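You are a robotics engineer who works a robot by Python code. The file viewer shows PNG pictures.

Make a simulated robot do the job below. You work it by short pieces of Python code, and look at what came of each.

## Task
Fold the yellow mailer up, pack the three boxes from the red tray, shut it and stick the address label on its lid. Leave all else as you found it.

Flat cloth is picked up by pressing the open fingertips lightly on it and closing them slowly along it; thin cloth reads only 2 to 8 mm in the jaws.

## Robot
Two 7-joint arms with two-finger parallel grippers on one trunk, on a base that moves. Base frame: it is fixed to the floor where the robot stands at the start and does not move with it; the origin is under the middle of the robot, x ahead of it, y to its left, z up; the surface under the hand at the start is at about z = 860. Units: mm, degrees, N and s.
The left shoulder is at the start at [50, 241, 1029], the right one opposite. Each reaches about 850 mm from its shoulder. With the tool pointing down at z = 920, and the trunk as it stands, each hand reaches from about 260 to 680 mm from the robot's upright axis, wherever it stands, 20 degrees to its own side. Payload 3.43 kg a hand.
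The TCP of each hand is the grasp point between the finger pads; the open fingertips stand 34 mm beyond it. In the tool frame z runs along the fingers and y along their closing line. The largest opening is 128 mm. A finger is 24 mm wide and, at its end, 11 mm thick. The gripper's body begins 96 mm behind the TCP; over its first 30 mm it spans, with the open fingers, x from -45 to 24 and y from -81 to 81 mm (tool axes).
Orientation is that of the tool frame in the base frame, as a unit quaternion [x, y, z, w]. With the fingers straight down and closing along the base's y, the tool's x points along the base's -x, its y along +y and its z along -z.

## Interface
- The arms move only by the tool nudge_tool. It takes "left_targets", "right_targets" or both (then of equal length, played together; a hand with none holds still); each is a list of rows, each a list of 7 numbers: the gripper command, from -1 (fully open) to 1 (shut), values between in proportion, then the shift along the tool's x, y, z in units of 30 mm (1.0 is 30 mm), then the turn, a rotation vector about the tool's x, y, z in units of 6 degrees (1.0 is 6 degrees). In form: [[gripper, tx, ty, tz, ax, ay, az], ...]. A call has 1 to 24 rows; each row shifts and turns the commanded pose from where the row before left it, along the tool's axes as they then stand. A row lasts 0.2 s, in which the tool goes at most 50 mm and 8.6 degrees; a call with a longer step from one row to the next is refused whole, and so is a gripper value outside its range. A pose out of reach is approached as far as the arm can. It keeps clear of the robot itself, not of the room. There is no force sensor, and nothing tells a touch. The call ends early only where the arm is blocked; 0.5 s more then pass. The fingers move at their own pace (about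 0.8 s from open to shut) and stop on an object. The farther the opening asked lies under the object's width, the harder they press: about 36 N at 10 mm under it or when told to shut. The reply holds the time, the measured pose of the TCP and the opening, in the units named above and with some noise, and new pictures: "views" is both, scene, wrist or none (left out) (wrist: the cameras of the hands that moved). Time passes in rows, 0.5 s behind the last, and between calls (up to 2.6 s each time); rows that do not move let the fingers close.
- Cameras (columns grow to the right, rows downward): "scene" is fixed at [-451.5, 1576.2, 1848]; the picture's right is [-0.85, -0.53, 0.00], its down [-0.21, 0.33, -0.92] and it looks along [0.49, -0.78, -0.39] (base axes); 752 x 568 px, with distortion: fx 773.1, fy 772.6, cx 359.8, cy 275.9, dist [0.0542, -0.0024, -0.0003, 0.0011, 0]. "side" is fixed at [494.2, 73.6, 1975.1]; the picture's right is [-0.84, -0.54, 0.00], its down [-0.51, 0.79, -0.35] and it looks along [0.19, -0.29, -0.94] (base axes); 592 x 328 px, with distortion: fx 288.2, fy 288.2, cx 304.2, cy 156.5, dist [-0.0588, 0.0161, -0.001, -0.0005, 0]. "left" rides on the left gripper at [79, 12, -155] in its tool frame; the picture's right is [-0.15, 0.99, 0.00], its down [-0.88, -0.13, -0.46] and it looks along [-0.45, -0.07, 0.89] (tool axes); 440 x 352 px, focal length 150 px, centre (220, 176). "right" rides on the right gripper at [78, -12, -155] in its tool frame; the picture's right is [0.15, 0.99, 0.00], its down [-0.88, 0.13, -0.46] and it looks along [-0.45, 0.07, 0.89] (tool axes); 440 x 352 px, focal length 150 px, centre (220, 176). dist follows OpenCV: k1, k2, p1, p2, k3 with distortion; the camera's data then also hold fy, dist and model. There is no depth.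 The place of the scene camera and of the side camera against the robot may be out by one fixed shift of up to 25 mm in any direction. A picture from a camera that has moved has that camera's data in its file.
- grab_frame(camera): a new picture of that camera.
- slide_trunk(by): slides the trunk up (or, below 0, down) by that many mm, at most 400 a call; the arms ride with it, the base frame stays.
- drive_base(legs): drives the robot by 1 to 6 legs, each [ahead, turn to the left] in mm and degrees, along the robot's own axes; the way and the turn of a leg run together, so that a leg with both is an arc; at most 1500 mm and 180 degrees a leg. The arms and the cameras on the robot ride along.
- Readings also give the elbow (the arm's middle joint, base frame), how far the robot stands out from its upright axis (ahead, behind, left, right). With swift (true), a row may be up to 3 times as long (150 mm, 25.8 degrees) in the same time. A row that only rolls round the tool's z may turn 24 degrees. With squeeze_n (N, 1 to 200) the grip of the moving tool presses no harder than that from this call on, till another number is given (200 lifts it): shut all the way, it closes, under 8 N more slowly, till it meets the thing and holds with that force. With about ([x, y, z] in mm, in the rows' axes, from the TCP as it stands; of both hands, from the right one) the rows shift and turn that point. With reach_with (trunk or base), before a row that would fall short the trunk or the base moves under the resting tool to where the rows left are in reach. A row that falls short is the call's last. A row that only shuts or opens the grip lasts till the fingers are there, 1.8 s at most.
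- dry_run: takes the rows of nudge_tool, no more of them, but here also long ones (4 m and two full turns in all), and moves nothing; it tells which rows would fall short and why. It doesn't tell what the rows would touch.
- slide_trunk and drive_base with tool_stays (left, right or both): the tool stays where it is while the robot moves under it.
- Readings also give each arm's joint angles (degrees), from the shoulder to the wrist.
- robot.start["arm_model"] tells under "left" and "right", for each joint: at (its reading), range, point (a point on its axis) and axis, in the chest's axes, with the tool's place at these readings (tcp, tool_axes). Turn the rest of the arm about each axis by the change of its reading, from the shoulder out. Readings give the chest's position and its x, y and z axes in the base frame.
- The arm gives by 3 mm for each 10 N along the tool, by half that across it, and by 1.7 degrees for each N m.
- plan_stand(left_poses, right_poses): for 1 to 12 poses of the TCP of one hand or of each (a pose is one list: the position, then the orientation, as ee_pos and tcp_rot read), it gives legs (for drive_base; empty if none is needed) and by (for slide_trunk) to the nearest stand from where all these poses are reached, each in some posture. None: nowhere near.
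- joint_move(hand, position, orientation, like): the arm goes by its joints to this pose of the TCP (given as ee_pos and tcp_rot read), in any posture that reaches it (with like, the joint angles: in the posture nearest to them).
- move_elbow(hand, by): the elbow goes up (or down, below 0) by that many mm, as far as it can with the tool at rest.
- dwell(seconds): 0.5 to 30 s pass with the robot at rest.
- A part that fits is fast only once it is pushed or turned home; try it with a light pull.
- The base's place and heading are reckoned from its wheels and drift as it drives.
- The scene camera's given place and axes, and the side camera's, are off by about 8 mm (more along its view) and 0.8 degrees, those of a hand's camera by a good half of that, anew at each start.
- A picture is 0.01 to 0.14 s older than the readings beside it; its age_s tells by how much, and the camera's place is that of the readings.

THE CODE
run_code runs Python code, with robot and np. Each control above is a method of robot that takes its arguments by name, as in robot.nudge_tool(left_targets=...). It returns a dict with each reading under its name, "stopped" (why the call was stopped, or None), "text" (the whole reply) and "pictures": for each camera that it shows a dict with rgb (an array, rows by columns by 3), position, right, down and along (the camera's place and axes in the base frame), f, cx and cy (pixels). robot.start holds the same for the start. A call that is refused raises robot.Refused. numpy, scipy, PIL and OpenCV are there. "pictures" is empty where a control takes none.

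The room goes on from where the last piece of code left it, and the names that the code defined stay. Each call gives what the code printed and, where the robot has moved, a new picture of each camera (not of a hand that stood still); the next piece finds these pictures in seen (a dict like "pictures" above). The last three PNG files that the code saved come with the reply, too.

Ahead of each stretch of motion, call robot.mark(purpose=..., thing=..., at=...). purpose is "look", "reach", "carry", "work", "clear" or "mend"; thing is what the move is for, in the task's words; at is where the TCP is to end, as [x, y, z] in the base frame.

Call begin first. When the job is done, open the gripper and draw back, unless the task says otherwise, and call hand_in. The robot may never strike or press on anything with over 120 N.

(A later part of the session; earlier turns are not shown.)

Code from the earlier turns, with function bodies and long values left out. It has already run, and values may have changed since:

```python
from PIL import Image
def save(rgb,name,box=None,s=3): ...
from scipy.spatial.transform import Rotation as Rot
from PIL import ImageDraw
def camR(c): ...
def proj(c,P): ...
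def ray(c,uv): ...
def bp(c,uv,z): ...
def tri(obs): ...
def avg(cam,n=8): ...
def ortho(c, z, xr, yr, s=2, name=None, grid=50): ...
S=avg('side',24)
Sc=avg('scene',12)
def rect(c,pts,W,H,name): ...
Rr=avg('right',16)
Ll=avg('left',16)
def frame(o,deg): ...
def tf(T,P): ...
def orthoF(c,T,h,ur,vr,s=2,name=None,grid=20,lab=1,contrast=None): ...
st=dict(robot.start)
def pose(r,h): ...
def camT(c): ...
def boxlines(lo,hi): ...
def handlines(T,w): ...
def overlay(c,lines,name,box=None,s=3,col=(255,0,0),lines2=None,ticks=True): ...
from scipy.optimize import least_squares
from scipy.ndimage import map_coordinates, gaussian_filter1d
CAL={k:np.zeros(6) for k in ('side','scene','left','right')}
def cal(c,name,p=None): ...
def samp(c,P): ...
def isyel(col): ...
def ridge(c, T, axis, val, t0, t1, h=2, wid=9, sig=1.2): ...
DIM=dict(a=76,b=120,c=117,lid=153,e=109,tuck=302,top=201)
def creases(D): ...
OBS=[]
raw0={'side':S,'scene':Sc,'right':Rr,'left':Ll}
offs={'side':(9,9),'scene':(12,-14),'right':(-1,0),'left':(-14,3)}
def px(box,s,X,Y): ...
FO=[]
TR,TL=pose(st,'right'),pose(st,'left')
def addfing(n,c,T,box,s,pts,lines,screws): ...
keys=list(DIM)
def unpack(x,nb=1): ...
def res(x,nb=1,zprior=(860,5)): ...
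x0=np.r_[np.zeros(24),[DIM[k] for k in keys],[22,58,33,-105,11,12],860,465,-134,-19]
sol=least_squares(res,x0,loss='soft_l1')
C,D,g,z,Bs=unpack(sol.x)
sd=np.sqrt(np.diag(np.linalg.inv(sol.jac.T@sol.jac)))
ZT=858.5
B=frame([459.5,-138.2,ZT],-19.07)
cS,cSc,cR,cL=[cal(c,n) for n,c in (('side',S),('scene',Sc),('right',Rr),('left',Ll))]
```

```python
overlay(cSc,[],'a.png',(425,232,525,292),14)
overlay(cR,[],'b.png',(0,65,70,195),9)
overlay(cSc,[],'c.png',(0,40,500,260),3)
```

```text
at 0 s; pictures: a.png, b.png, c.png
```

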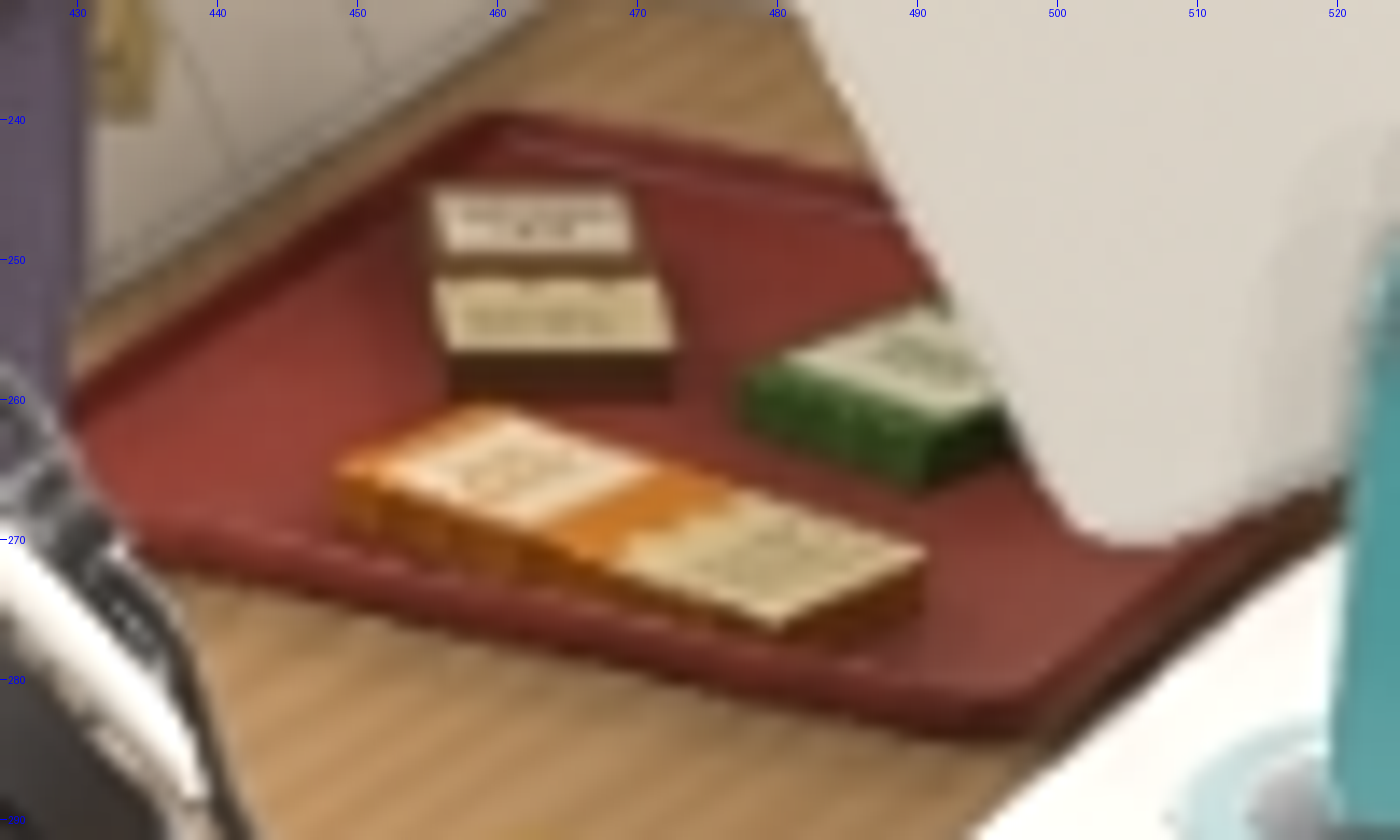

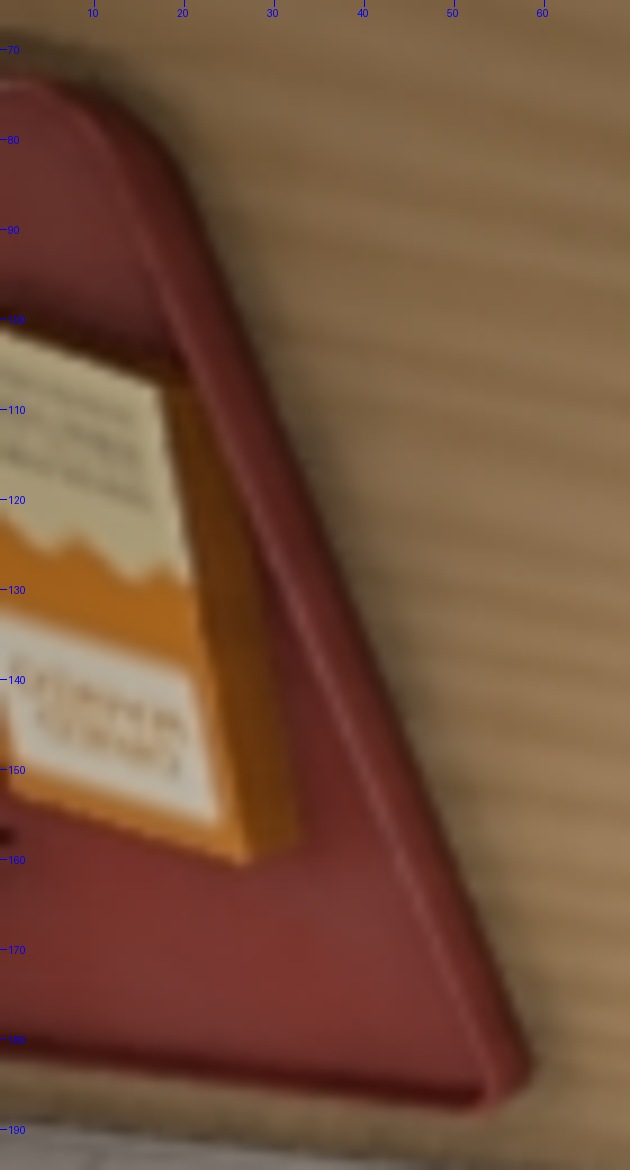

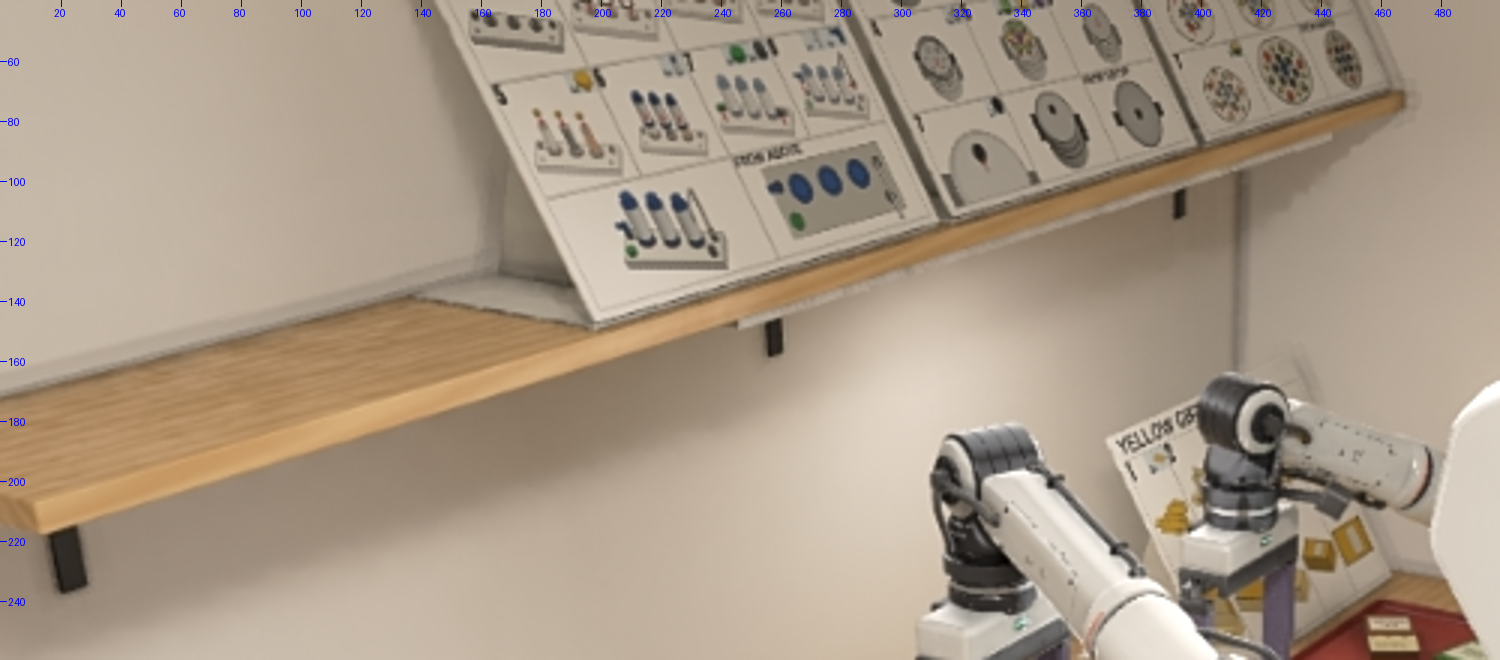

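```python
a=lambda X,Y:(cS,px((340,65),12,X,Y)); b=lambda X,Y:(cSc,px((425,232),14,X,Y)); cr=lambda X,Y:(cR,px((0,65),9,X,Y))
print('orange')
for o in ([a(362,680),b(336,466),cr(250,866)],[a(468,576),b(478,402)],[a(747,817),b(928,552)],[a(643,919),b(778,627),cr(161,387)]): print(tri(o))
print('brown')
for o in ([a(440,497),b(446,352)],[a(595,500),b(677,349)]): print(tri(o))
print([bp(*a(*p),880) for p in ((430,238),(576,240))])
print('green',tri([a(752,630),b(925,440)]),[bp(*a(*p),882) for p in ((905,305),(1022,410),(752,632),(642,530))])
a2=lambda X,Y:(cS,px((190,205),14,X,Y)); b2=lambda X,Y:(cSc,px((220,295),14,X,Y))
print('label')
LAB=[]
for o in ([a2(260,482),b2(279,324)],[a2(455,218),b2(540,171)],[a2(817,482),b2(1010,316)],[a2(627,753),b2(757,478)]): print(tri(o));LAB.append(tri(o)[0])
print('disp',bp(*b2(570,822),ZT),bp(*b2(953,575),ZT),bp(*b2(135,680),ZT))
print('shelf',tri([(cS,px((180,0),4,238,572)),(cSc,px((0,40),3,940,226))]))
print('tray',[bp(*a(*p),872) for p in ((112,660),(480,88),(1115,425),(770,1035))])
print('guide',bp(cS,(337,120.5),ZT),bp(cS,(383,51.5),ZT),tri([(cS,(310.8,67.8)),(cSc,px((360,150),10,85,362))]))
print('edge',bp(cR,px((0,0),3,690,243),ZT),bp(cR,px((0,0),3,1000,303),ZT),bp(cR,px((0,0),3,100,142),ZT))
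AM=robot.start['arm_model']
def fk(h,q,chest=None,full=False):
    m=AM[h];R=np.eye(3);t=np.zeros(3);pts=[];axs=[]
    for i in range(7):
        p=np.array(m['point'][i]);ax=np.array(m['axis'][i]);ax=ax/np.linalg.norm(ax)
        pts.append(R@p+t);axs.append(R@ax)
        a_=np.radians(q[i]-m['at'][i]);K=np.array([[0,-ax[2],ax[1]],[ax[2],0,-ax[0]],[-ax[1],ax[0],0]])
        Ri=np.eye(3)+np.sin(a_)*K+(1-np.cos(a_))*K@K
        t=t+R@(p-Ri@p);R=R@Ri
    T=np.eye(4);T[:3,:3]=R@np.array(m['tool_axes']).T;T[:3,3]=R@np.array(m['tcp'])+t
    pts=np.array(pts);axs=np.array(axs)
    if chest is not None: T=chest@T;pts=tf(chest,pts);axs=axs@chest[:3,:3].T
    return (T,pts,axs) if full else T
def chestT(r):
    T=frame(r['chest position'],r['robot x, y, heading'][2]);return T
for h in('left','right'): print(fk(h,st[h+'_joint angles'],chestT(st)),fk(h,np.zeros(7),None,True))
```

```text
orange
(array([ 550.42, -558.87,  877.72]), [array([-0.2, -0. ]), array([-0. , -0.1]), array([-0.2, -0.3])])
(array([ 539.4 , -615.99,  876.61]), [array([-0.5,  0.1]), array([ 0.6, -0.2])])
(array([ 412.4 , -586.48,  876.86]), [array([-0.3,  0. ]), array([ 0.3, -0.1])])
(array([ 425.93, -532.97,  874.19]), [array([-0.4,  0. ]), array([0. , 0.1]), array([-1. , -0.6])])
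brown
(array([ 561.63, -640.63,  875.74]), [array([-0.1,  0. ]), array([ 0.2, -0. ])])
(array([ 514.31, -669.73,  876.7 ]), [array([-0.2,  0. ]), array([ 0.3, -0.1])])
[array([ 615.16, -733.55,  880.  ]), array([ 569.23, -763.18,  880.  ])]
green (array([ 443.33, -655.44,  873.71]), [array([-0.3,  0. ]), array([ 0.4, -0.1])]) [array([ 453.86, -804.92,  882.  ]), array([ 398.53, -788.19,  882.  ]), array([ 442.19, -650.26,  882.  ]), array([ 493.61, -665.32,  882.  ])]
label
(array([799.46, 180.02, 931.68]), [array([-0.4, -0. ]), array([0.5, 0.1])])
(array([799.33, 102.16, 932.1 ]), [array([-0.5, -0. ]), array([0.6, 0.1])])
(array([683.59, 103.52, 931.66]), [array([-0.3, -0. ]), array([0.4, 0.1])])
(array([684.02, 180.48, 930.67]), [array([-0.2,  0. ]), array([0.2, 0. ])])
disp [717.15 201.89 858.5 ] [716.81  85.13 858.5 ] [824.36 202.73 858.5 ]
shelf (array([ 709.83,  -54.8 , 1440.54]), [array([0.1, 0. ]), array([-0.1, -0. ])])
tray [array([ 628.26, -520.57,  872.  ]), array([ 631.54, -810.03,  872.  ]), array([ 365.85, -809.73,  872.  ]), array([ 368.2, -520.6,  872. ])]
guide [ 670.15 -495.71  858.5 ] [ 673.25 -934.84  858.5 ] (array([ 811.22, -487.25, 1123.74]), [array([-1.,  0.]), array([ 1.1, -0. ])])
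edge [313.07 -94.26 858.5 ] [317.14 132.64 858.5 ] [ 313.24 -472.51  858.5 ]
[[  -1.     -0.     -0.    410.49]
 [  -0.      1.     -0.    299.04]
 [   0.     -0.     -1.   1127.55]
 [   0.      0.      0.      1.  ]] (array([[  -1.  ,   -0.  ,   -0.  ,   50.02],
       [  -0.  ,    1.  ,    0.  ,  241.34],
       [   0.  ,    0.  ,   -1.  , -846.02],
       [   0.  ,    0.  ,    0.  ,    1.  ]]), array([[  50.  ,  176.8 ,    0.  ],
       [  50.  ,  241.2 ,    0.  ],
       [  50.01,  241.19,  -92.97],
       [  69.97,  241.25, -309.95],
       [  49.98,  241.25, -405.95],
       [  50.03,  241.3 , -610.02],
       [  50.05,  241.32, -665.02]]), array([[ 0., -1.,  0.],
       [ 1.,  0., -0.],
       [ 0., -0.,  1.],
       [ 0., -1., -0.],
       [ 0., -0.,  1.],
       [-0., -1., -0.],
       [ 0., -0.,  1.]]))
[[  -1.     -0.     -0.    428.55]
 [  -0.      1.      0.    -93.64]
 [   0.      0.     -1.   1069.97]
 [   0.      0.      0.      1.  ]] (array([[  -1.  ,    0.  ,    0.  ,   50.12],
       [   0.  ,    1.  ,    0.  , -241.07],
       [  -0.  ,    0.  ,   -1.  , -846.02],
       [   0.  ,    0.  ,    0.  ,    1.  ]]), array([[  50.  , -176.7 ,    0.  ],
       [  50.  , -241.1 ,    0.  ],
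       [  50.06, -241.19,  -93.01],
       [  70.08, -241.16, -310.  ],
       [  50.12, -241.1 , -406.  ],
       [  50.08, -241.08, -610.02],
       [  50.09, -241.07, -665.02]]), array([[ 0., -1.,  0.],
       [-1.,  0., -0.],
       [ 0.,  0., -1.],
       [-0., -1.,  0.],
       [ 0., -0., -1.],
       [-0., -1., -0.],
       [ 0.,  0., -1.]]))
at 0 s; pictures: none, as the robot has not moved
```

```python
LIM=np.array(AM['left']['range'])
def Rx(a): return Rot.from_euler('x',a,degrees=True).as_matrix()
def Ry(a): return Rot.from_euler('y',a,degrees=True).as_matrix()
def Rz(a): return Rot.from_euler('z',a,degrees=True).as_matrix()
RD=np.diag([-1.,1,-1])
def mk(R,p,at=(0,0,0),F=None):
    # tool pose with tool point `at` placed at p (both in frame F, default the box)
    F=B if F is None else F
    T=np.eye(4);T[:3,:3]=R;T[:3,3]=np.asarray(p,float)-R@np.asarray(at,float);return F@T
def ik(h,T,q,chest,it=40,null=True):
    q=np.array(q,float);mid=LIM.mean(1);half=(LIM[:,1]-LIM[:,0])/2
    for k in range(it):
        Tc,P,A=fk(h,q,chest,True)
        e=np.r_[(T[:3,3]-Tc[:3,3])/200,Rot.from_matrix(T[:3,:3]@Tc[:3,:3].T).as_rotvec()]
        J=np.vstack([np.cross(A,Tc[:3,3]-P).T/200,A.T])
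        Ji=J.T@np.linalg.inv(J@J.T+1e-4*np.eye(6));dq=Ji@e
        if null and k<it-4:
            z=(q-mid)/half; dq+=(np.eye(7)-Ji@J)@(-0.12*z**7)
        m=np.abs(dq).max()
        if m>0.25:dq*=0.25/m
        q=np.clip(q+np.degrees(dq),LIM[:,0],LIM[:,1])
    Tc=fk(h,q,chest)
    err=np.linalg.norm(T[:3,3]-Tc[:3,3])+200*np.linalg.norm(Rot.from_matrix(T[:3,:3]@Tc[:3,:3].T).as_rotvec())
    return q,err
def margin(q): return np.minimum(q-LIM[:,0],LIM[:,1]-q).min()
def allik(h,T,chest,n=24,seed=0):
    rg=np.random.default_rng(seed);out={}
    for i in range(n):
        q,e=ik(h,T,LIM.mean(1)+(rg.random(7)-.5)*(LIM[:,1]-LIM[:,0])*.8,chest,50)
        if e<1.5:
            k=(q[1]>90,q[5]>0)
            if k not in out or margin(q)>margin(out[k]): out[k]=q
    return out
# lean: Ry(-a) puts the hand toward the robot, Rx(+a) puts the hand toward the right
RF=Rz(90)@RD
KR={'fw0':mk(Ry(-20)@RF,(-149,-100,-12),(0,64,34)),'fw1':mk(Ry(-10)@RF,(-50,-100,40),(0,64,34)),
 'fear':mk(Rx(45)@RD,(-90,-165,25),(0,0,34)),'wing0':mk(RD,(240,-181,0),(0,-64,34)),'wing1':mk(Rx(60)@RD,(235,-100,30),(0,-64,34)),
 'lid90':mk(Rx(80)@RD,(80,-90,160),(0,0,34)),'lid120':mk(Rx(80)@RD,(0,-90,140),(0,0,34)),
 'bear':mk(Rx(45)@RD,(95,-165,25),(0,0,34)),'flap0':mk(RD,(0,-281,0),(0,11,34)),'flap1':mk(Rx(35)@RD,(0,-220,40),(0,11,34)),'sq':mk(RD,(0,-115,15),(0,0,34)),'hold':mk(RD,(0,-65,0),(0,0,34))}
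KL={'hold':mk(RD,(0,65,0),(0,0,34)),'lean':mk(Ry(-30)@RD,(0,65,0),(0,0,34)),'fear':mk(Rx(-45)@RD,(-90,165,25),(0,0,34)),'bear':mk(Rx(-45)@RD,(95,165,25),(0,0,34)),
 'flap0':mk(RD,(0,281,0),(0,-11,34)),'flap1':mk(Rx(-35)@RD,(0,220,40),(0,-11,34)),'sq':mk(RD,(0,115,15),(0,0,34))}
import time
t=time.time()
for bx,tz in ((0,1029),(50,1129)):
    ch=frame([bx-2,0,tz],0);print('base',bx,tz)
    for h,K in (('right',KR),('left',KL)):
        for n,T in K.items():
            o=allik(h,T,ch,10)
            print(h,n,np.round(T[:3,3]),{(int(k[0]),int(k[1])):round(margin(q)) for k,q in o.items()})
print(time.time()-t)
```

```text
base 0 1029
right fw0 [ 332. -200.  900.] {(0, 1): 2, (0, 0): 2}
right fw1 [ 434. -235.  943.] {(0, 1): 8, (1, 1): 6, (1, 0): 14}
right fear [ 313. -287.  908.] {(1, 0): 15, (0, 0): 14, (0, 1): 14}
right wing0 [ 648. -327.  892.] {}
right wing1 [ 650. -307.  961.] {(0, 0): 11, (0, 1): 10}
right lid90 [ 495. -281. 1024.] {(0, 1): 33, (0, 0): 36, (1, 1): 16}
right lid120 [ 419. -255. 1004.] {(0, 1): 33, (0, 0): 8, (1, 0): 16}
right bear [ 488. -348.  908.] {(0, 0): 16, (1, 1): 6, (0, 1): 26, (1, 0): 18}
right flap0 [ 364. -414.  892.] {(0, 0): 0, (0, 1): 6, (1, 0): 22}
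right flap1 [ 378. -373.  920.] {(1, 0): 30, (0, 0): 18, (0, 1): 22}
right sq [ 422. -247.  908.] {(0, 1): 17}
right hold [ 438. -200.  892.] {(0, 1): 20}
left hold [481. -77. 892.] {(0, 0): 15, (0, 1): 17}
left lean [465. -71. 888.] {(0, 1): 32}
left fear [436.  70. 908.] {(0, 1): 26, (1, 0): 1}
left bear [611.   9. 908.] {}
left flap0 [555. 138. 892.] {(0, 0): 29, (0, 1): 19}
left flap1 [541.  97. 920.] {(0, 1): 15}
left sq [497. -30. 908.] {(0, 0): 22, (0, 1): 21}
base 50 1129
right fw0 [ 332. -200.  900.] {}
right fw1 [ 434. -235.  943.] {(0, 0): 15, (1, 0): 15}
right fear [ 313. -287.  908.] {(1, 1): 8, (0, 0): 8, (0, 1): 8, (1, 0): 4}
right wing0 [ 648. -327.  892.] {(0, 0): 22, (0, 1): 23}
right wing1 [ 650. -307.  961.] {(0, 1): 13, (0, 0): 10, (1, 1): 2}
right lid90 [ 495. -281. 1024.] {(0, 0): 5, (1, 1): 29, (0, 1): 26}
right lid120 [ 419. -255. 1004.] {(1, 1): 11, (0, 0): 25, (0, 1): 26, (1, 0): 23}
right bear [ 488. -348.  908.] {(0, 0): 20, (1, 1): 15, (0, 1): 22, (1, 0): 22}
right flap0 [ 364. -414.  892.] {(0, 0): 5, (0, 1): 18, (1, 0): 19}
right flap1 [ 378. -373.  920.] {(1, 0): 27, (0, 0): 23, (0, 1): 23}
right sq [ 422. -247.  908.] {(0, 1): 20, (1, 0): 7}
right hold [ 438. -200.  892.] {(0, 1): 23}
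left hold [481. -77. 892.] {(0, 0): 14, (0, 1): 22}
left lean [465. -71. 888.] {(0, 1): 30}
left fear [436.  70. 908.] {(0, 1): 27}
left bear [611.   9. 908.] {(0, 1): 4}
left flap0 [555. 138. 892.] {(0, 0): 27, (0, 1): 25}
left flap1 [541.  97. 920.] {(0, 1): 19}
left sq [497. -30. 908.] {(0, 0): 23, (0, 1): 28}
21.831830978393555
at 0 s; pictures: none, as the robot has not moved
```

```python
for tz in (960,1029,1100,1180):
  ch=frame([-2,0,tz],0)
  for tilt in (10,20):
    T=mk(Ry(-tilt)@RF,(-149,-100,-12),(0,64,34))
    o=allik('right',T,ch,14)
    for k,q in o.items(): print(tz,tilt,k,np.round(q),round(margin(q)),np.round(fk('right',q,ch,True)[1][[3,5]]).tolist())
ch=chestT(st)
for k,q in allik('left',mk(RD,(0,65,60),(0,0,34)),ch,30).items():
    print(k,np.round(q),np.round(fk('left',q,ch,True)[1][[3,5]]).tolist())
    q0=np.array(st['left_joint angles'])
    print([np.round(fk('left',q0+(q-q0)*s,ch)[:3,3]).tolist() for s in np.linspace(0,1,7)])
import inspect
print([m for m in dir(robot) if not m.startswith('_')])
```

```text
960 10 (np.True_, np.True_) [-13. 144.  39. 128. -49.  68. 166.] 3 [[120.0, -414.0, 1208.0], [301.0, -189.0, 1124.0]]
960 10 (np.False_, np.True_) [ 110.   51.  -76.  127.  -71.  107. -172.] 0 [[243.0, -471.0, 1036.0], [301.0, -189.0, 1124.0]]
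960 10 (np.True_, np.False_) [-43. 129.  75. 127. 116. -91.   1.] 17 [[196.0, -470.0, 1109.0], [301.0, -189.0, 1124.0]]
960 20 (np.False_, np.True_) [ 122.   51.  -84.  135.  -73.  102. -167.] 5 [[226.0, -469.0, 1074.0], [256.0, -174.0, 1122.0]]
1029 10 (np.False_, np.True_) [  97.   53.  -76.  134.  -83.  103. -170.] 2 [[247.0, -478.0, 1060.0], [301.0, -189.0, 1124.0]]
1029 10 (np.False_, np.False_) [ 100.   54.  -79.  134.   98. -101.   10.] 10 [[244.0, -479.0, 1068.0], [301.0, -189.0, 1124.0]]
1029 10 (np.True_, np.False_) [-45. 129.  64. 134. 106. -80.   5.] 10 [[203.0, -470.0, 1171.0], [301.0, -189.0, 1124.0]]
1029 20 (np.False_, np.True_) [ 114.   52.  -89.  142.  -85.   97. -162.] 2 [[237.0, -473.0, 1112.0], [256.0, -174.0, 1122.0]]
1029 20 (np.False_, np.False_) [ 108.   52.  -84.  142.   94. -100.   18.] 2 [[244.0, -473.0, 1096.0], [256.0, -174.0, 1122.0]]
1100 10 (np.False_, np.True_) [  94.   55.  -89.  137.  -95.   93. -169.] 3 [[241.0, -484.0, 1115.0], [301.0, -189.0, 1124.0]]
1100 10 (np.False_, np.False_) [ 87.  55. -81. 137.  84. -98.  11.] 7 [[243.0, -483.0, 1092.0], [301.0, -189.0, 1124.0]]
1100 10 (np.True_, np.False_) [-48. 134.  50. 137.  94. -67.  11.] 7 [[223.0, -455.0, 1242.0], [301.0, -189.0, 1124.0]]
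1180 10 (np.False_, np.True_) [  86.   54.  -99.  136. -111.   86. -167.] 5 [[243.0, -482.0, 1162.0], [301.0, -189.0, 1124.0]]
1180 10 (np.False_, np.False_) [ 73.  55. -85. 136.  67. -93.  10.] 8 [[235.0, -483.0, 1124.0], [301.0, -189.0, 1124.0]]
1180 10 (np.True_, np.False_) [-57. 141.  40. 136.  78. -56.  22.] 6 [[264.0, -427.0, 1303.0], [301.0, -189.0, 1124.0]]
1180 20 (np.False_, np.False_) [ 77.  52. -93. 144.  56. -96.  21.] 0 [[248.0, -474.0, 1134.0], [256.0, -174.0, 1122.0]]
(np.False_, np.False_) [ 108.   -8.  -86.   55.  104. -101.   45.] [[336.0, 179.0, 1126.0], [481.0, -77.0, 1189.0]]
[[410.0, 299.0, 1128.0], [372.0, 480.0, 1108.0], [375.0, 531.0, 986.0], [452.0, 427.0, 886.0], [518.0, 231.0, 880.0], [514.0, 41.0, 920.0], [481.0, -77.0, 952.0]]
(np.False_, np.True_) [ 110.   -8.  -90.   55.  -72.   99. -135.] [[333.0, 180.0, 1134.0], [481.0, -77.0, 1189.0]]
[[410.0, 299.0, 1128.0], [485.0, 604.0, 1166.0], [505.0, 791.0, 1106.0], [648.0, 678.0, 1070.0], [723.0, 279.0, 1127.0], [557.0, -76.0, 1064.0], [481.0, -77.0, 952.0]]
['Refused', 'start']
at 0 s; pictures: none, as the robot has not moved
```

```python
W=np.eye(4)
B2=frame([480,-130,ZT],0)
KL2={'hold':(0,mk(RD,(0,65,0),(0,0,34))),'lean':(70,mk(Ry(-30)@RD,(0,65,0),(0,0,34))),'hold2':(70,mk(RD,(0,65,0),(0,0,34)))}
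for n,(R,p,at) in {'fear':(Rx(-45)@RD,(-90,165,25),(0,0,34)),'bear':(Rx(-45)@RD,(95,165,25),(0,0,34)),'flap0':(RD,(0,281,0),(0,-11,34)),'flap1':(Rx(-35)@RD,(0,220,40),(0,-11,34)),'sq':(RD,(0,115,15),(0,0,34)),
   'wing':(Rx(-70)@RD,(90,160,170),(0,0,34))}.items(): KL2[n]=(70,mk(R,p,at,B2))
for s in (1,-1):
    R=Ry(-75)@Rz(90*s)@RD
    KL2['lab%d'%s]=(70,mk(R,(697,142,931),(0,0,34),W));KL2['labput%d'%s]=(0,mk(R,(435,-130,950),(0,0,34),W))
for n,(bx,T) in KL2.items():
    ch=frame([bx-2,0,1060],0)
    o=allik('left',T,ch,24)
    print(n,{(int(k[0]),int(k[1])):(round(margin(q)),np.round(q).astype(int).tolist()) for k,q in o.items() if not k[0]})
```

```text
hold {(0, 0): (17, [95, -5, -84, 63, 92, -98, 50]), (0, 1): (18, [97, -5, -88, 63, -84, 95, -131])}
lean {(0, 1): (29, [105, 7, -95, 115, -109, 81, -88]), (0, 0): (27, [120, 4, -107, 115, 80, -65, 97])}
hold2 {(0, 0): (21, [98, -1, -87, 82, 98, -94, 64]), (0, 1): (22, [100, -1, -89, 82, -80, 92, -116])}
fear {(0, 0): (9, [40, 41, -29, 135, 91, -87, 74]), (0, 1): (9, [115, 60, -114, 135, -61, 38, -120])}
bear {(0, 0): (38, [93, 42, -92, 91, 126, -58, 38]), (0, 1): (38, [68, 37, -56, 91, -77, 77, -133])}
flap0 {(0, 1): (31, [122, 38, -116, 111, -68, 77, -115]), (0, 0): (18, [97, 42, -85, 111, 98, -97, 70])}
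flap1 {(0, 0): (30, [115, 56, -111, 114, 126, -57, 47]), (0, 1): (30, [114, 56, -110, 114, -55, 58, -132])}
sq {(0, 1): (28, [127, 5, -118, 92, -52, 69, -109]), (0, 0): (32, [117, 9, -106, 92, 116, -79, 77])}
wing {(0, 1): (38, [63, 36, -36, 90, -64, 76, -134]), (0, 0): (27, [56, 24, -18, 90, 102, -88, 51])}
lab1 {(0, 0): (24, [24, 3, -22, 120, -16, -71, 112]), (0, 1): (2, [21, -4, -18, 120, 162, 69, -76])}
labput1 {}
lab-1 {(0, 0): (24, [23, 2, -21, 120, -16, -71, -70]), (0, 1): (0, [121, 25, -138, 120, -164, 71, -141])}
labput-1 {}
at 0 s; pictures: none, as the robot has not moved
```

```python
from scipy.spatial.transform import Slerp
CMD={h:pose(st,h) for h in ('left','right')}; WID={'left':128.,'right':128.}
for h in CMD: CMD[h][:3,:3]=RD
TIP=np.array([0,0,34.])
def dist(T0,T1): return np.linalg.norm(T1[:3,3]-T0[:3,3]),np.degrees(np.linalg.norm(Rot.from_matrix(T0[:3,:3].T@T1[:3,:3]).as_rotvec()))
def lerp(T0,T1,s,at=TIP):
    R=T0[:3,:3]@Rot.from_rotvec(s*Rot.from_matrix(T0[:3,:3].T@T1[:3,:3]).as_rotvec()).as_matrix()
    p=(1-s)*tf(T0,at)+s*tf(T1,at);T=np.eye(4);T[:3,:3]=R;T[:3,3]=p-R@at;return T
class Path:
    def __init__(s,h,T=None,w=None): s.h=h;s.T0=(CMD[h] if T is None else T).copy();s.w0=WID[h] if w is None else w;s.P=[]
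    def last(s): return s.P[-1] if s.P else (s.T0,s.w0)
    def to(s,T,w=None,n=None,v=30,a=7,at=TIP):
        T0,w0=s.last();w=w0 if w is None else w
        d,an=dist(T0,T); d=max(d,np.linalg.norm(tf(T,at)-tf(T0,at)))
        n=max(n or 1,int(np.ceil(d/(v if n is None else 45))),int(np.ceil(an/(a if n is None else 8.3))))
        for i in range(1,n+1): s.P.append((lerp(T0,T,i/n,np.asarray(at,float)),w0+(w-w0)*i/n))
        return s
    def via(s,Ts,w=None,v=30,a=7,n=None,rnd=0.35):
        # through rounded corners
        T0,w0=s.last();w=w0 if w is None else w
        K=[T0]+list(Ts)
        for it in range(3):
            N=[K[0]]
            for i in range(len(K)-1):
                q=rnd*0.7 if it==0 else .25
                if i>0:N.append(lerp(K[i],K[i+1],q))
                if i<len(K)-2:N.append(lerp(K[i],K[i+1],1-q))
            K=N+[K[-1]]
        c=np.r_[0,np.cumsum([max(dist(K[i],K[i+1])[0]/v,dist(K[i],K[i+1])[1]/a,1e-6) for i in range(len(K)-1)])]
        n=max(n or 1,int(np.ceil(c[-1])))
        for i in range(1,n+1):
            t=c[-1]*i/n;j=min(np.searchsorted(c,t,'right')-1,len(K)-2)
            s.P.append((lerp(K[j],K[j+1],(t-c[j])/(c[j+1]-c[j])),w0+(w-w0)*i/n))
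        return s
    def wait(s,n,w=None):
        T0,w0=s.last()
        for i in range(n): s.P.append((T0,w0 if w is None else w))
        return s
    def rows(s):
        out=[];T0=s.T0
        for T,w in s.P:
            D=np.linalg.inv(T0)@T
            out.append([float(np.clip(1-w/64,-1,1))]+(D[:3,3]/30).tolist()+(np.degrees(Rot.from_matrix(D[:3,:3]).as_rotvec())/6).tolist());T0=T
        return out
    def __len__(s): return len(s.P)
def inB(T,F=None):
    D=np.linalg.inv(B if F is None else F)@T; return D
def report(r):
    print('t',r.get('clock'),'stopped',r['stopped'],'chest',r['chest position'],r['robot x, y, heading'])
    for h in ('left','right'):
        T=pose(r,h);e=np.linalg.inv(CMD[h])@T
        print(h,'tipB',np.round(tf(inB(T),TIP),1),'err(B)',np.round(B[:3,:3].T@(T[:3,3]-CMD[h][:3,3]),1),'rot',np.round(np.degrees(Rot.from_matrix(e[:3,:3]).as_rotvec()),1),'w',r[h+'_gripper_width'],'q',np.round(r[h+'_joint angles']).astype(int).tolist())
def pad(ps):
    n=max(len(p) for p in ps)
    for p in ps: p.wait(n-len(p))
    return n
def dry(*ps):
    n=pad(ps);idx=list(range(n)) if n<=24 else sorted(set(np.round(np.linspace(0,n-1,24)).astype(int)))
    kw={}
    for p in ps:
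        q=Path(p.h,p.T0,p.w0);q.P=[p.P[i] for i in idx];kw[p.h+'_targets']=q.rows()
    r=robot.dry_run(**kw);print(n,'rows:',r['text']);return r
LOG=[]
def go(*ps,**kw):
    global st
    n=pad(ps);R={p.h:p.rows() for p in ps};k=int(np.ceil(n/24));sz=int(np.ceil(n/k))
    for i in range(0,n,sz):
        r=robot.nudge_tool(**{h+'_targets':R[h][i:i+sz] for h in R},**kw);st=r;LOG.append(r)
        for p in ps: CMD[p.h],WID[p.h]=p.P[min(i+sz,n)-1];CMD[p.h]=CMD[p.h].copy()
        if r['stopped']: print('STOP in chunk from',i,r['text']);break
    report(r);return r
def sim(p,q=None,ch=None):
    q=np.array(st[p.h+'_joint angles'] if q is None else q,float);ch=chestT(st) if ch is None else ch;out=[]
    for T,w in p.P:
        q,e=ik(p.h,T,q,ch,8);out.append((round(margin(q)),round(e)))
    print(out,np.round(q));return q
def mark(purpose,thing,T): robot.mark(purpose=purpose,thing=thing,at=[float(x) for x in np.round(T[:3,3],1)])
TAU=15; RFW=Ry(-TAU)@Rz(85)@RD; PB=(0,64,34)
pre=mk(RFW,(-172,-100,45),PB)
p=Path('right').to(pre,v=25,a=6)
sim(p);dry(p)
def fwpose(th,dl,c=18):
    t=np.radians(th);ta=np.radians(TAU)
    if th<=90-TAU:
        E=np.array([-76-78*np.cos(t),1.5+78*np.sin(t)]);tip=E-c*np.array([-np.sin(ta),np.cos(ta)])+dl*np.array([np.cos(ta),np.sin(ta)])
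    else:
        tip=np.array([-76-60*np.cos(t),1.5+60*np.sin(t)])-1.0*np.array([np.sin(t),np.cos(t)])
    return mk(RFW,(tip[0],-100,tip[1]),PB)
p.to(fwpose(0,-5),v=20)
for th in range(0,115,8): p.to(fwpose(th,1))
sim(p);dry(p);
```

```text
[(4, 0), (7, 0), (9, 0), (11, 0), (13, 0), (14, 0), (15, 0), (16, 0), (17, 0), (16, 0), (12, 0), (7, 0)] [ 126.   53.  -90.  137.  -68.   97. -162.]
12 rows: every row is in reach
[(4, 0), (7, 0), (9, 0), (11, 0), (13, 0), (14, 0), (15, 0), (16, 0), (17, 0), (16, 0), (12, 0), (7, 0), (6, 0), (5, 0), (5, 0), (4, 0), (5, 0), (6, 0), (7, 0), (6, 0), (5, 0), (3, 0), (1, 0), (0, 2), (0, 8), (0, 15), (0, 18), (0, 23), (0, 28), (0, 32), (0, 37)] [ 111.   53.  -83.  116.  -83.  104. -172.]
31 rows: right hand would fall short: row 20, 21, 22, 23, 24 (row 20: joint 6, 7 at its end (1 is at the shoulder); short by 4.0 mm and 0.0 degrees; another posture of the arm reaches the last pose; with reach_with the robot looks for a place from which the rows are in reach)
at 0 s; pictures: scene, side
```

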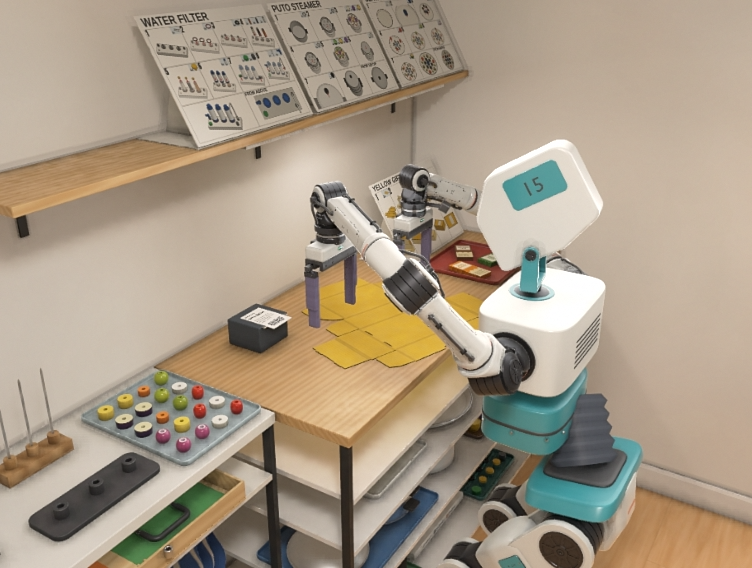

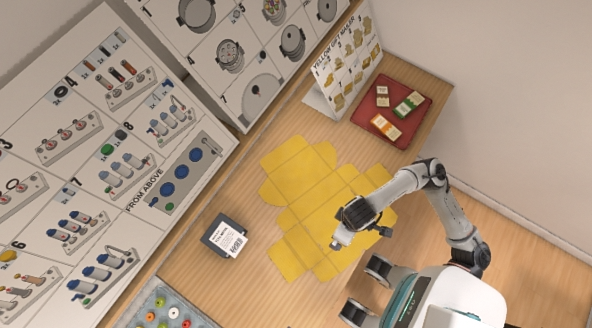

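```python
def fwpose(th,dl,w=128,c=18,yaw=76):
    tau=16+0.2*th
    t=np.radians(th);ta=np.radians(tau);R=Ry(-tau)@Rz(yaw-0.15*th)@RD
    if th<=90-tau:
        E=np.array([-76-78*np.cos(t),1.5+78*np.sin(t)]);tip=E-c*np.array([-np.sin(ta),np.cos(ta)])+dl*np.array([np.cos(ta),np.sin(ta)])
    else:
        tip=np.array([-76-60*np.cos(t),1.5+60*np.sin(t)])+(dl-2)*np.array([np.sin(t),np.cos(t)])
    return mk(R,(tip[0],-88,tip[1]),(-12,w/2,34))
pre=fwpose(0,-10,c=-35)
p=Path('right').to(pre,v=25,a=6)
p.to(fwpose(0,-5),v=20)
for th in range(0,115,8): p.to(fwpose(th,1))
sim(p);dry(p);print(tf(inB(pre),[[0,64,34],[0,-64,34]]),tf(inB(fwpose(0,1)),[[0,64,34],[12,-64,34],[-12,-64,34],[12,-75,34]]))
```

```text
[(4, 0), (7, 0), (10, 0), (12, 0), (14, 0), (16, 0), (17, 0), (14, 0), (9, 0), (3, 0), (2, 0), (2, 0), (1, 0), (3, 0), (2, 0), (2, 0), (2, 0), (3, 0), (3, 0), (4, 0), (4, 0), (4, 0), (4, 0), (4, 0), (4, 0), (3, 0), (3, 0), (2, 0)] [ 133.   59. -100.  142.  -93.   96. -141.]
28 rows: every row is in reach
[[-176.05  -99.64   31.59]
 [ -56.66 -130.61   65.82]] [[-150.87  -99.64  -16.33]
 [ -34.27 -142.25   17.11]
 [ -28.69 -118.97   18.71]
 [ -24.01 -144.91   20.05]]
at 0 s; pictures: scene, side
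```

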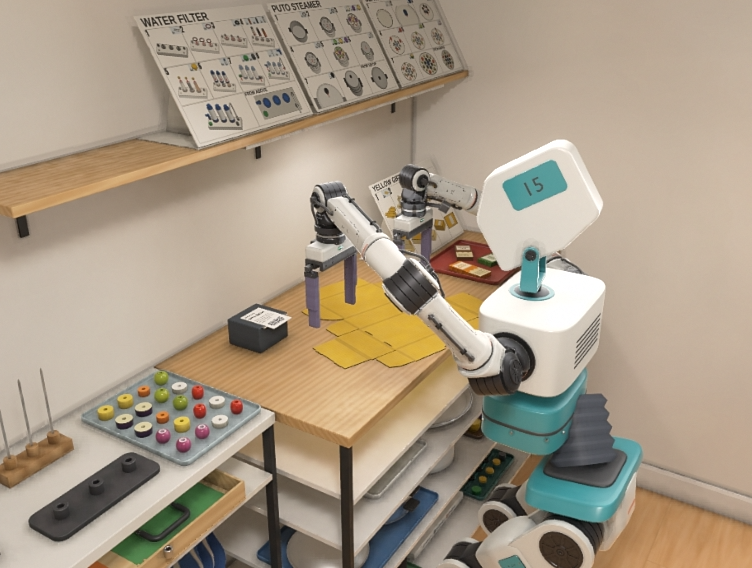

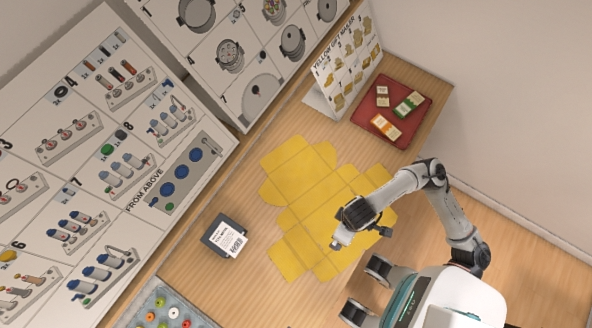

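```python
mark('reach','yellow mailer front wall',pre)
p=Path('right').to(pre,v=25,a=6)
go(p)
R1=cal(avg('right',8),'right');st1=st
def jm(h,T,like):
    global st
    r=robot.joint_move(hand=h,position=T[:3,3].tolist(),orientation=Rot.from_matrix(T[:3,:3]).as_quat().tolist(),like=list(map(float,like)))
    st=r;CMD[h]=T.copy();report(r);return r
hov=mk(RD,(0,75,125),TIP)
mark('reach','yellow mailer floor',hov)
try: jm('left',hov,[110,-5,-85,55,100,-102,48])
except robot.Refused as e: print('refused',e)
```

```text
t 2.5 stopped None chest [-1.8, -0.2, 1029.8] [-2.7, -3.0, 0.2]
left tipB [-185.4  396.5  234.7] err(B) [ 0.   0.2 -0.1] rot [0. 0. 0.] w 127.9 q [-21, 143, 44, 79, 138, -106, 27]
right tipB [-114.3 -115.8   50.8] err(B) [ 2.  -0.7  2.1] rot [ 0.2 -0.  -0. ] w 127.9 q [122, 55, -85, 141, -71, 99, -150]
t 8.5 stopped None chest [-1.9, -0.4, 1029.4] [-2.7, -3.0, 0.2]
left tipB [  0.3  75.2 125.9] err(B) [0.4 0.3 0.9] rot [ 0.2  0.2 -0.2] w 127.9 q [112, -11, -77, 45, 100, -111, 41]
right tipB [-114.7 -116.    51. ] err(B) [ 1.6 -0.8  2.3] rot [0.1 0.1 0.3] w 127.9 q [123, 54, -86, 140, -70, 99, -150]
at 9 s; pictures: scene, right, left, side
```

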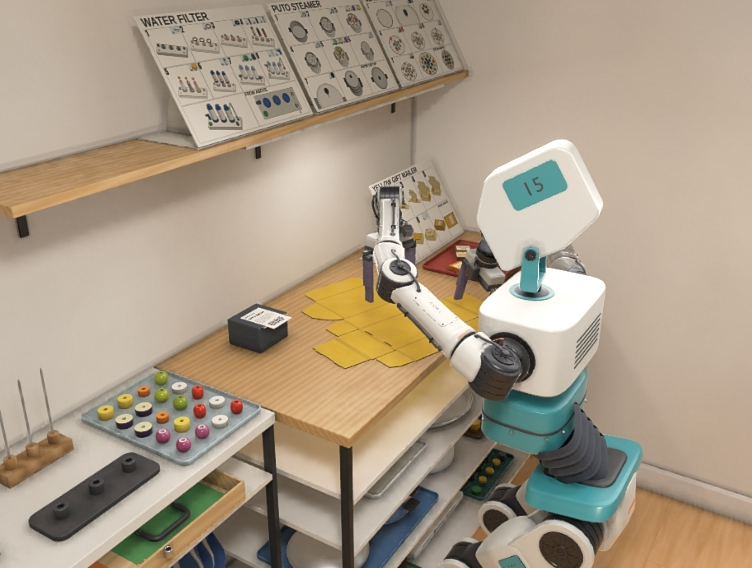

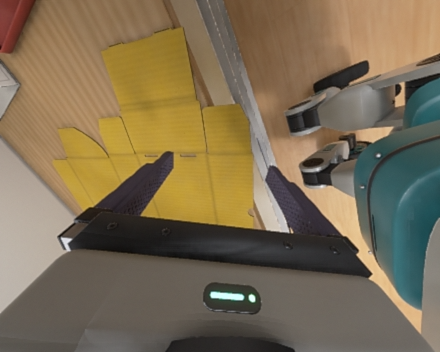

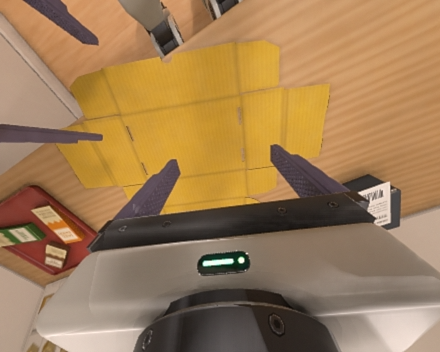

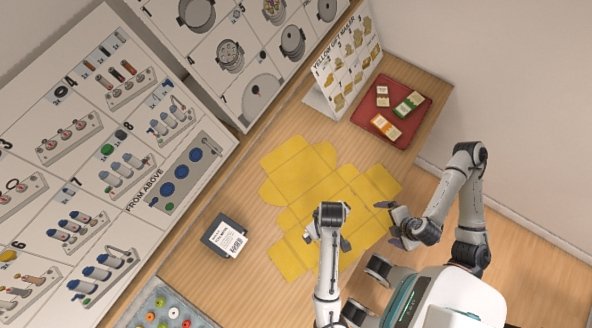

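```python
Rr2=avg('right',10);Ll2=avg('left',10);S2=avg('side',10);Sc2=avg('scene',6)
for h,c in (('right',Rr2),('left',Ll2)):
    print(h,np.round(np.linalg.inv(pose(st,h))@camT(c),4))
def addobs(n,c,ib=0,F=None,wid=5):
    k=0;c2=cal(c,n)
    for ax,s,key,t0,t1,sig in creases(DIM):
        uv=ridge(c2,B if F is None else F,ax,s*DIM[key],t0,t1,sig=sig,wid=wid)
        if uv is not None: OBS.append((n,c,uv,ax,s,key,ib));k+=1
    print(n,k)
DIM={k:float(v) for k,v in D.items()}
for n,c in (('right',Rr2),('left',Ll2),('side',S2),('scene',Sc2)): addobs(n,c)
sol=least_squares(res,sol.x,loss='soft_l1')
C,D,g,z,Bs=unpack(sol.x)
sd=np.sqrt(np.diag(np.linalg.inv(sol.jac.T@sol.jac)))
print(C,{k:round(float(v),1) for k,v in D.items()},g,z,sol.x[38:],sol.cost,len(sol.fun));print(sd)
for n in C: CAL[n]=C[n].copy()
Bn=Bs[0]
orthoF(cal(Ll2,'left'),Bn,2,(-180,200),(-300,300),2.5,'a.png')
orthoF(cal(Rr2,'right'),Bn,2,(-180,380),(-300,50),2.5,'b.png')
overlay(cal(Sc2,'scene'),handlines(pose(st,'left'),127.9)+handlines(pose(st,'right'),127.9),'c.png',(340,150,520,330),7)
```

```text
right [[   0.15   -0.88   -0.45   77.5 ]
 [   0.99    0.13    0.07  -10.37]
 [   0.     -0.46    0.89 -155.54]
 [   0.      0.      0.      1.  ]]
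left [[  -0.15   -0.88   -0.45   79.33]
 [   0.99   -0.13   -0.07   12.09]
 [  -0.     -0.46    0.89 -154.25]
 [   0.      0.      0.      1.  ]]
right 24
left 39
side 51
scene 37
{'side': array([10.88,  3.43, 15.86, -0.05,  0.34, -0.57]), 'scene': array([32.24, -2.8 ,  4.38, -0.2 , -0.75,  0.22]), 'left': array([-5.2 ,  8.73, -1.23,  0.04,  0.07, -0.01]), 'right': array([-2.25, -4.08,  1.63,  0.02, -0.05, -0.44])} {'a': 76.1, 'b': 119.8, 'c': 116.9, 'lid': 153.3, 'e': 108.8, 'tuck': 302.1, 'top': 202.0} [  21.53   52.92   29.11 -103.04   10.86   12.43] 858.6782202551894 [ 461.04 -137.89  -18.66] 58.127057503363986 373
[8.41 7.08 2.5  0.36 0.42 0.15 3.71 3.05 5.26 0.08 0.11 0.09 0.21 0.45 0.67 0.09 0.05 0.05 0.42 0.49 0.68 0.1  0.09 0.09 0.16 0.19 0.18 0.32 0.29 0.75 0.3
 1.36 1.28 0.72 1.47 0.31 0.62 0.65 0.4  0.22 0.09]
at 9 s; pictures: a.png, b.png, c.png
```

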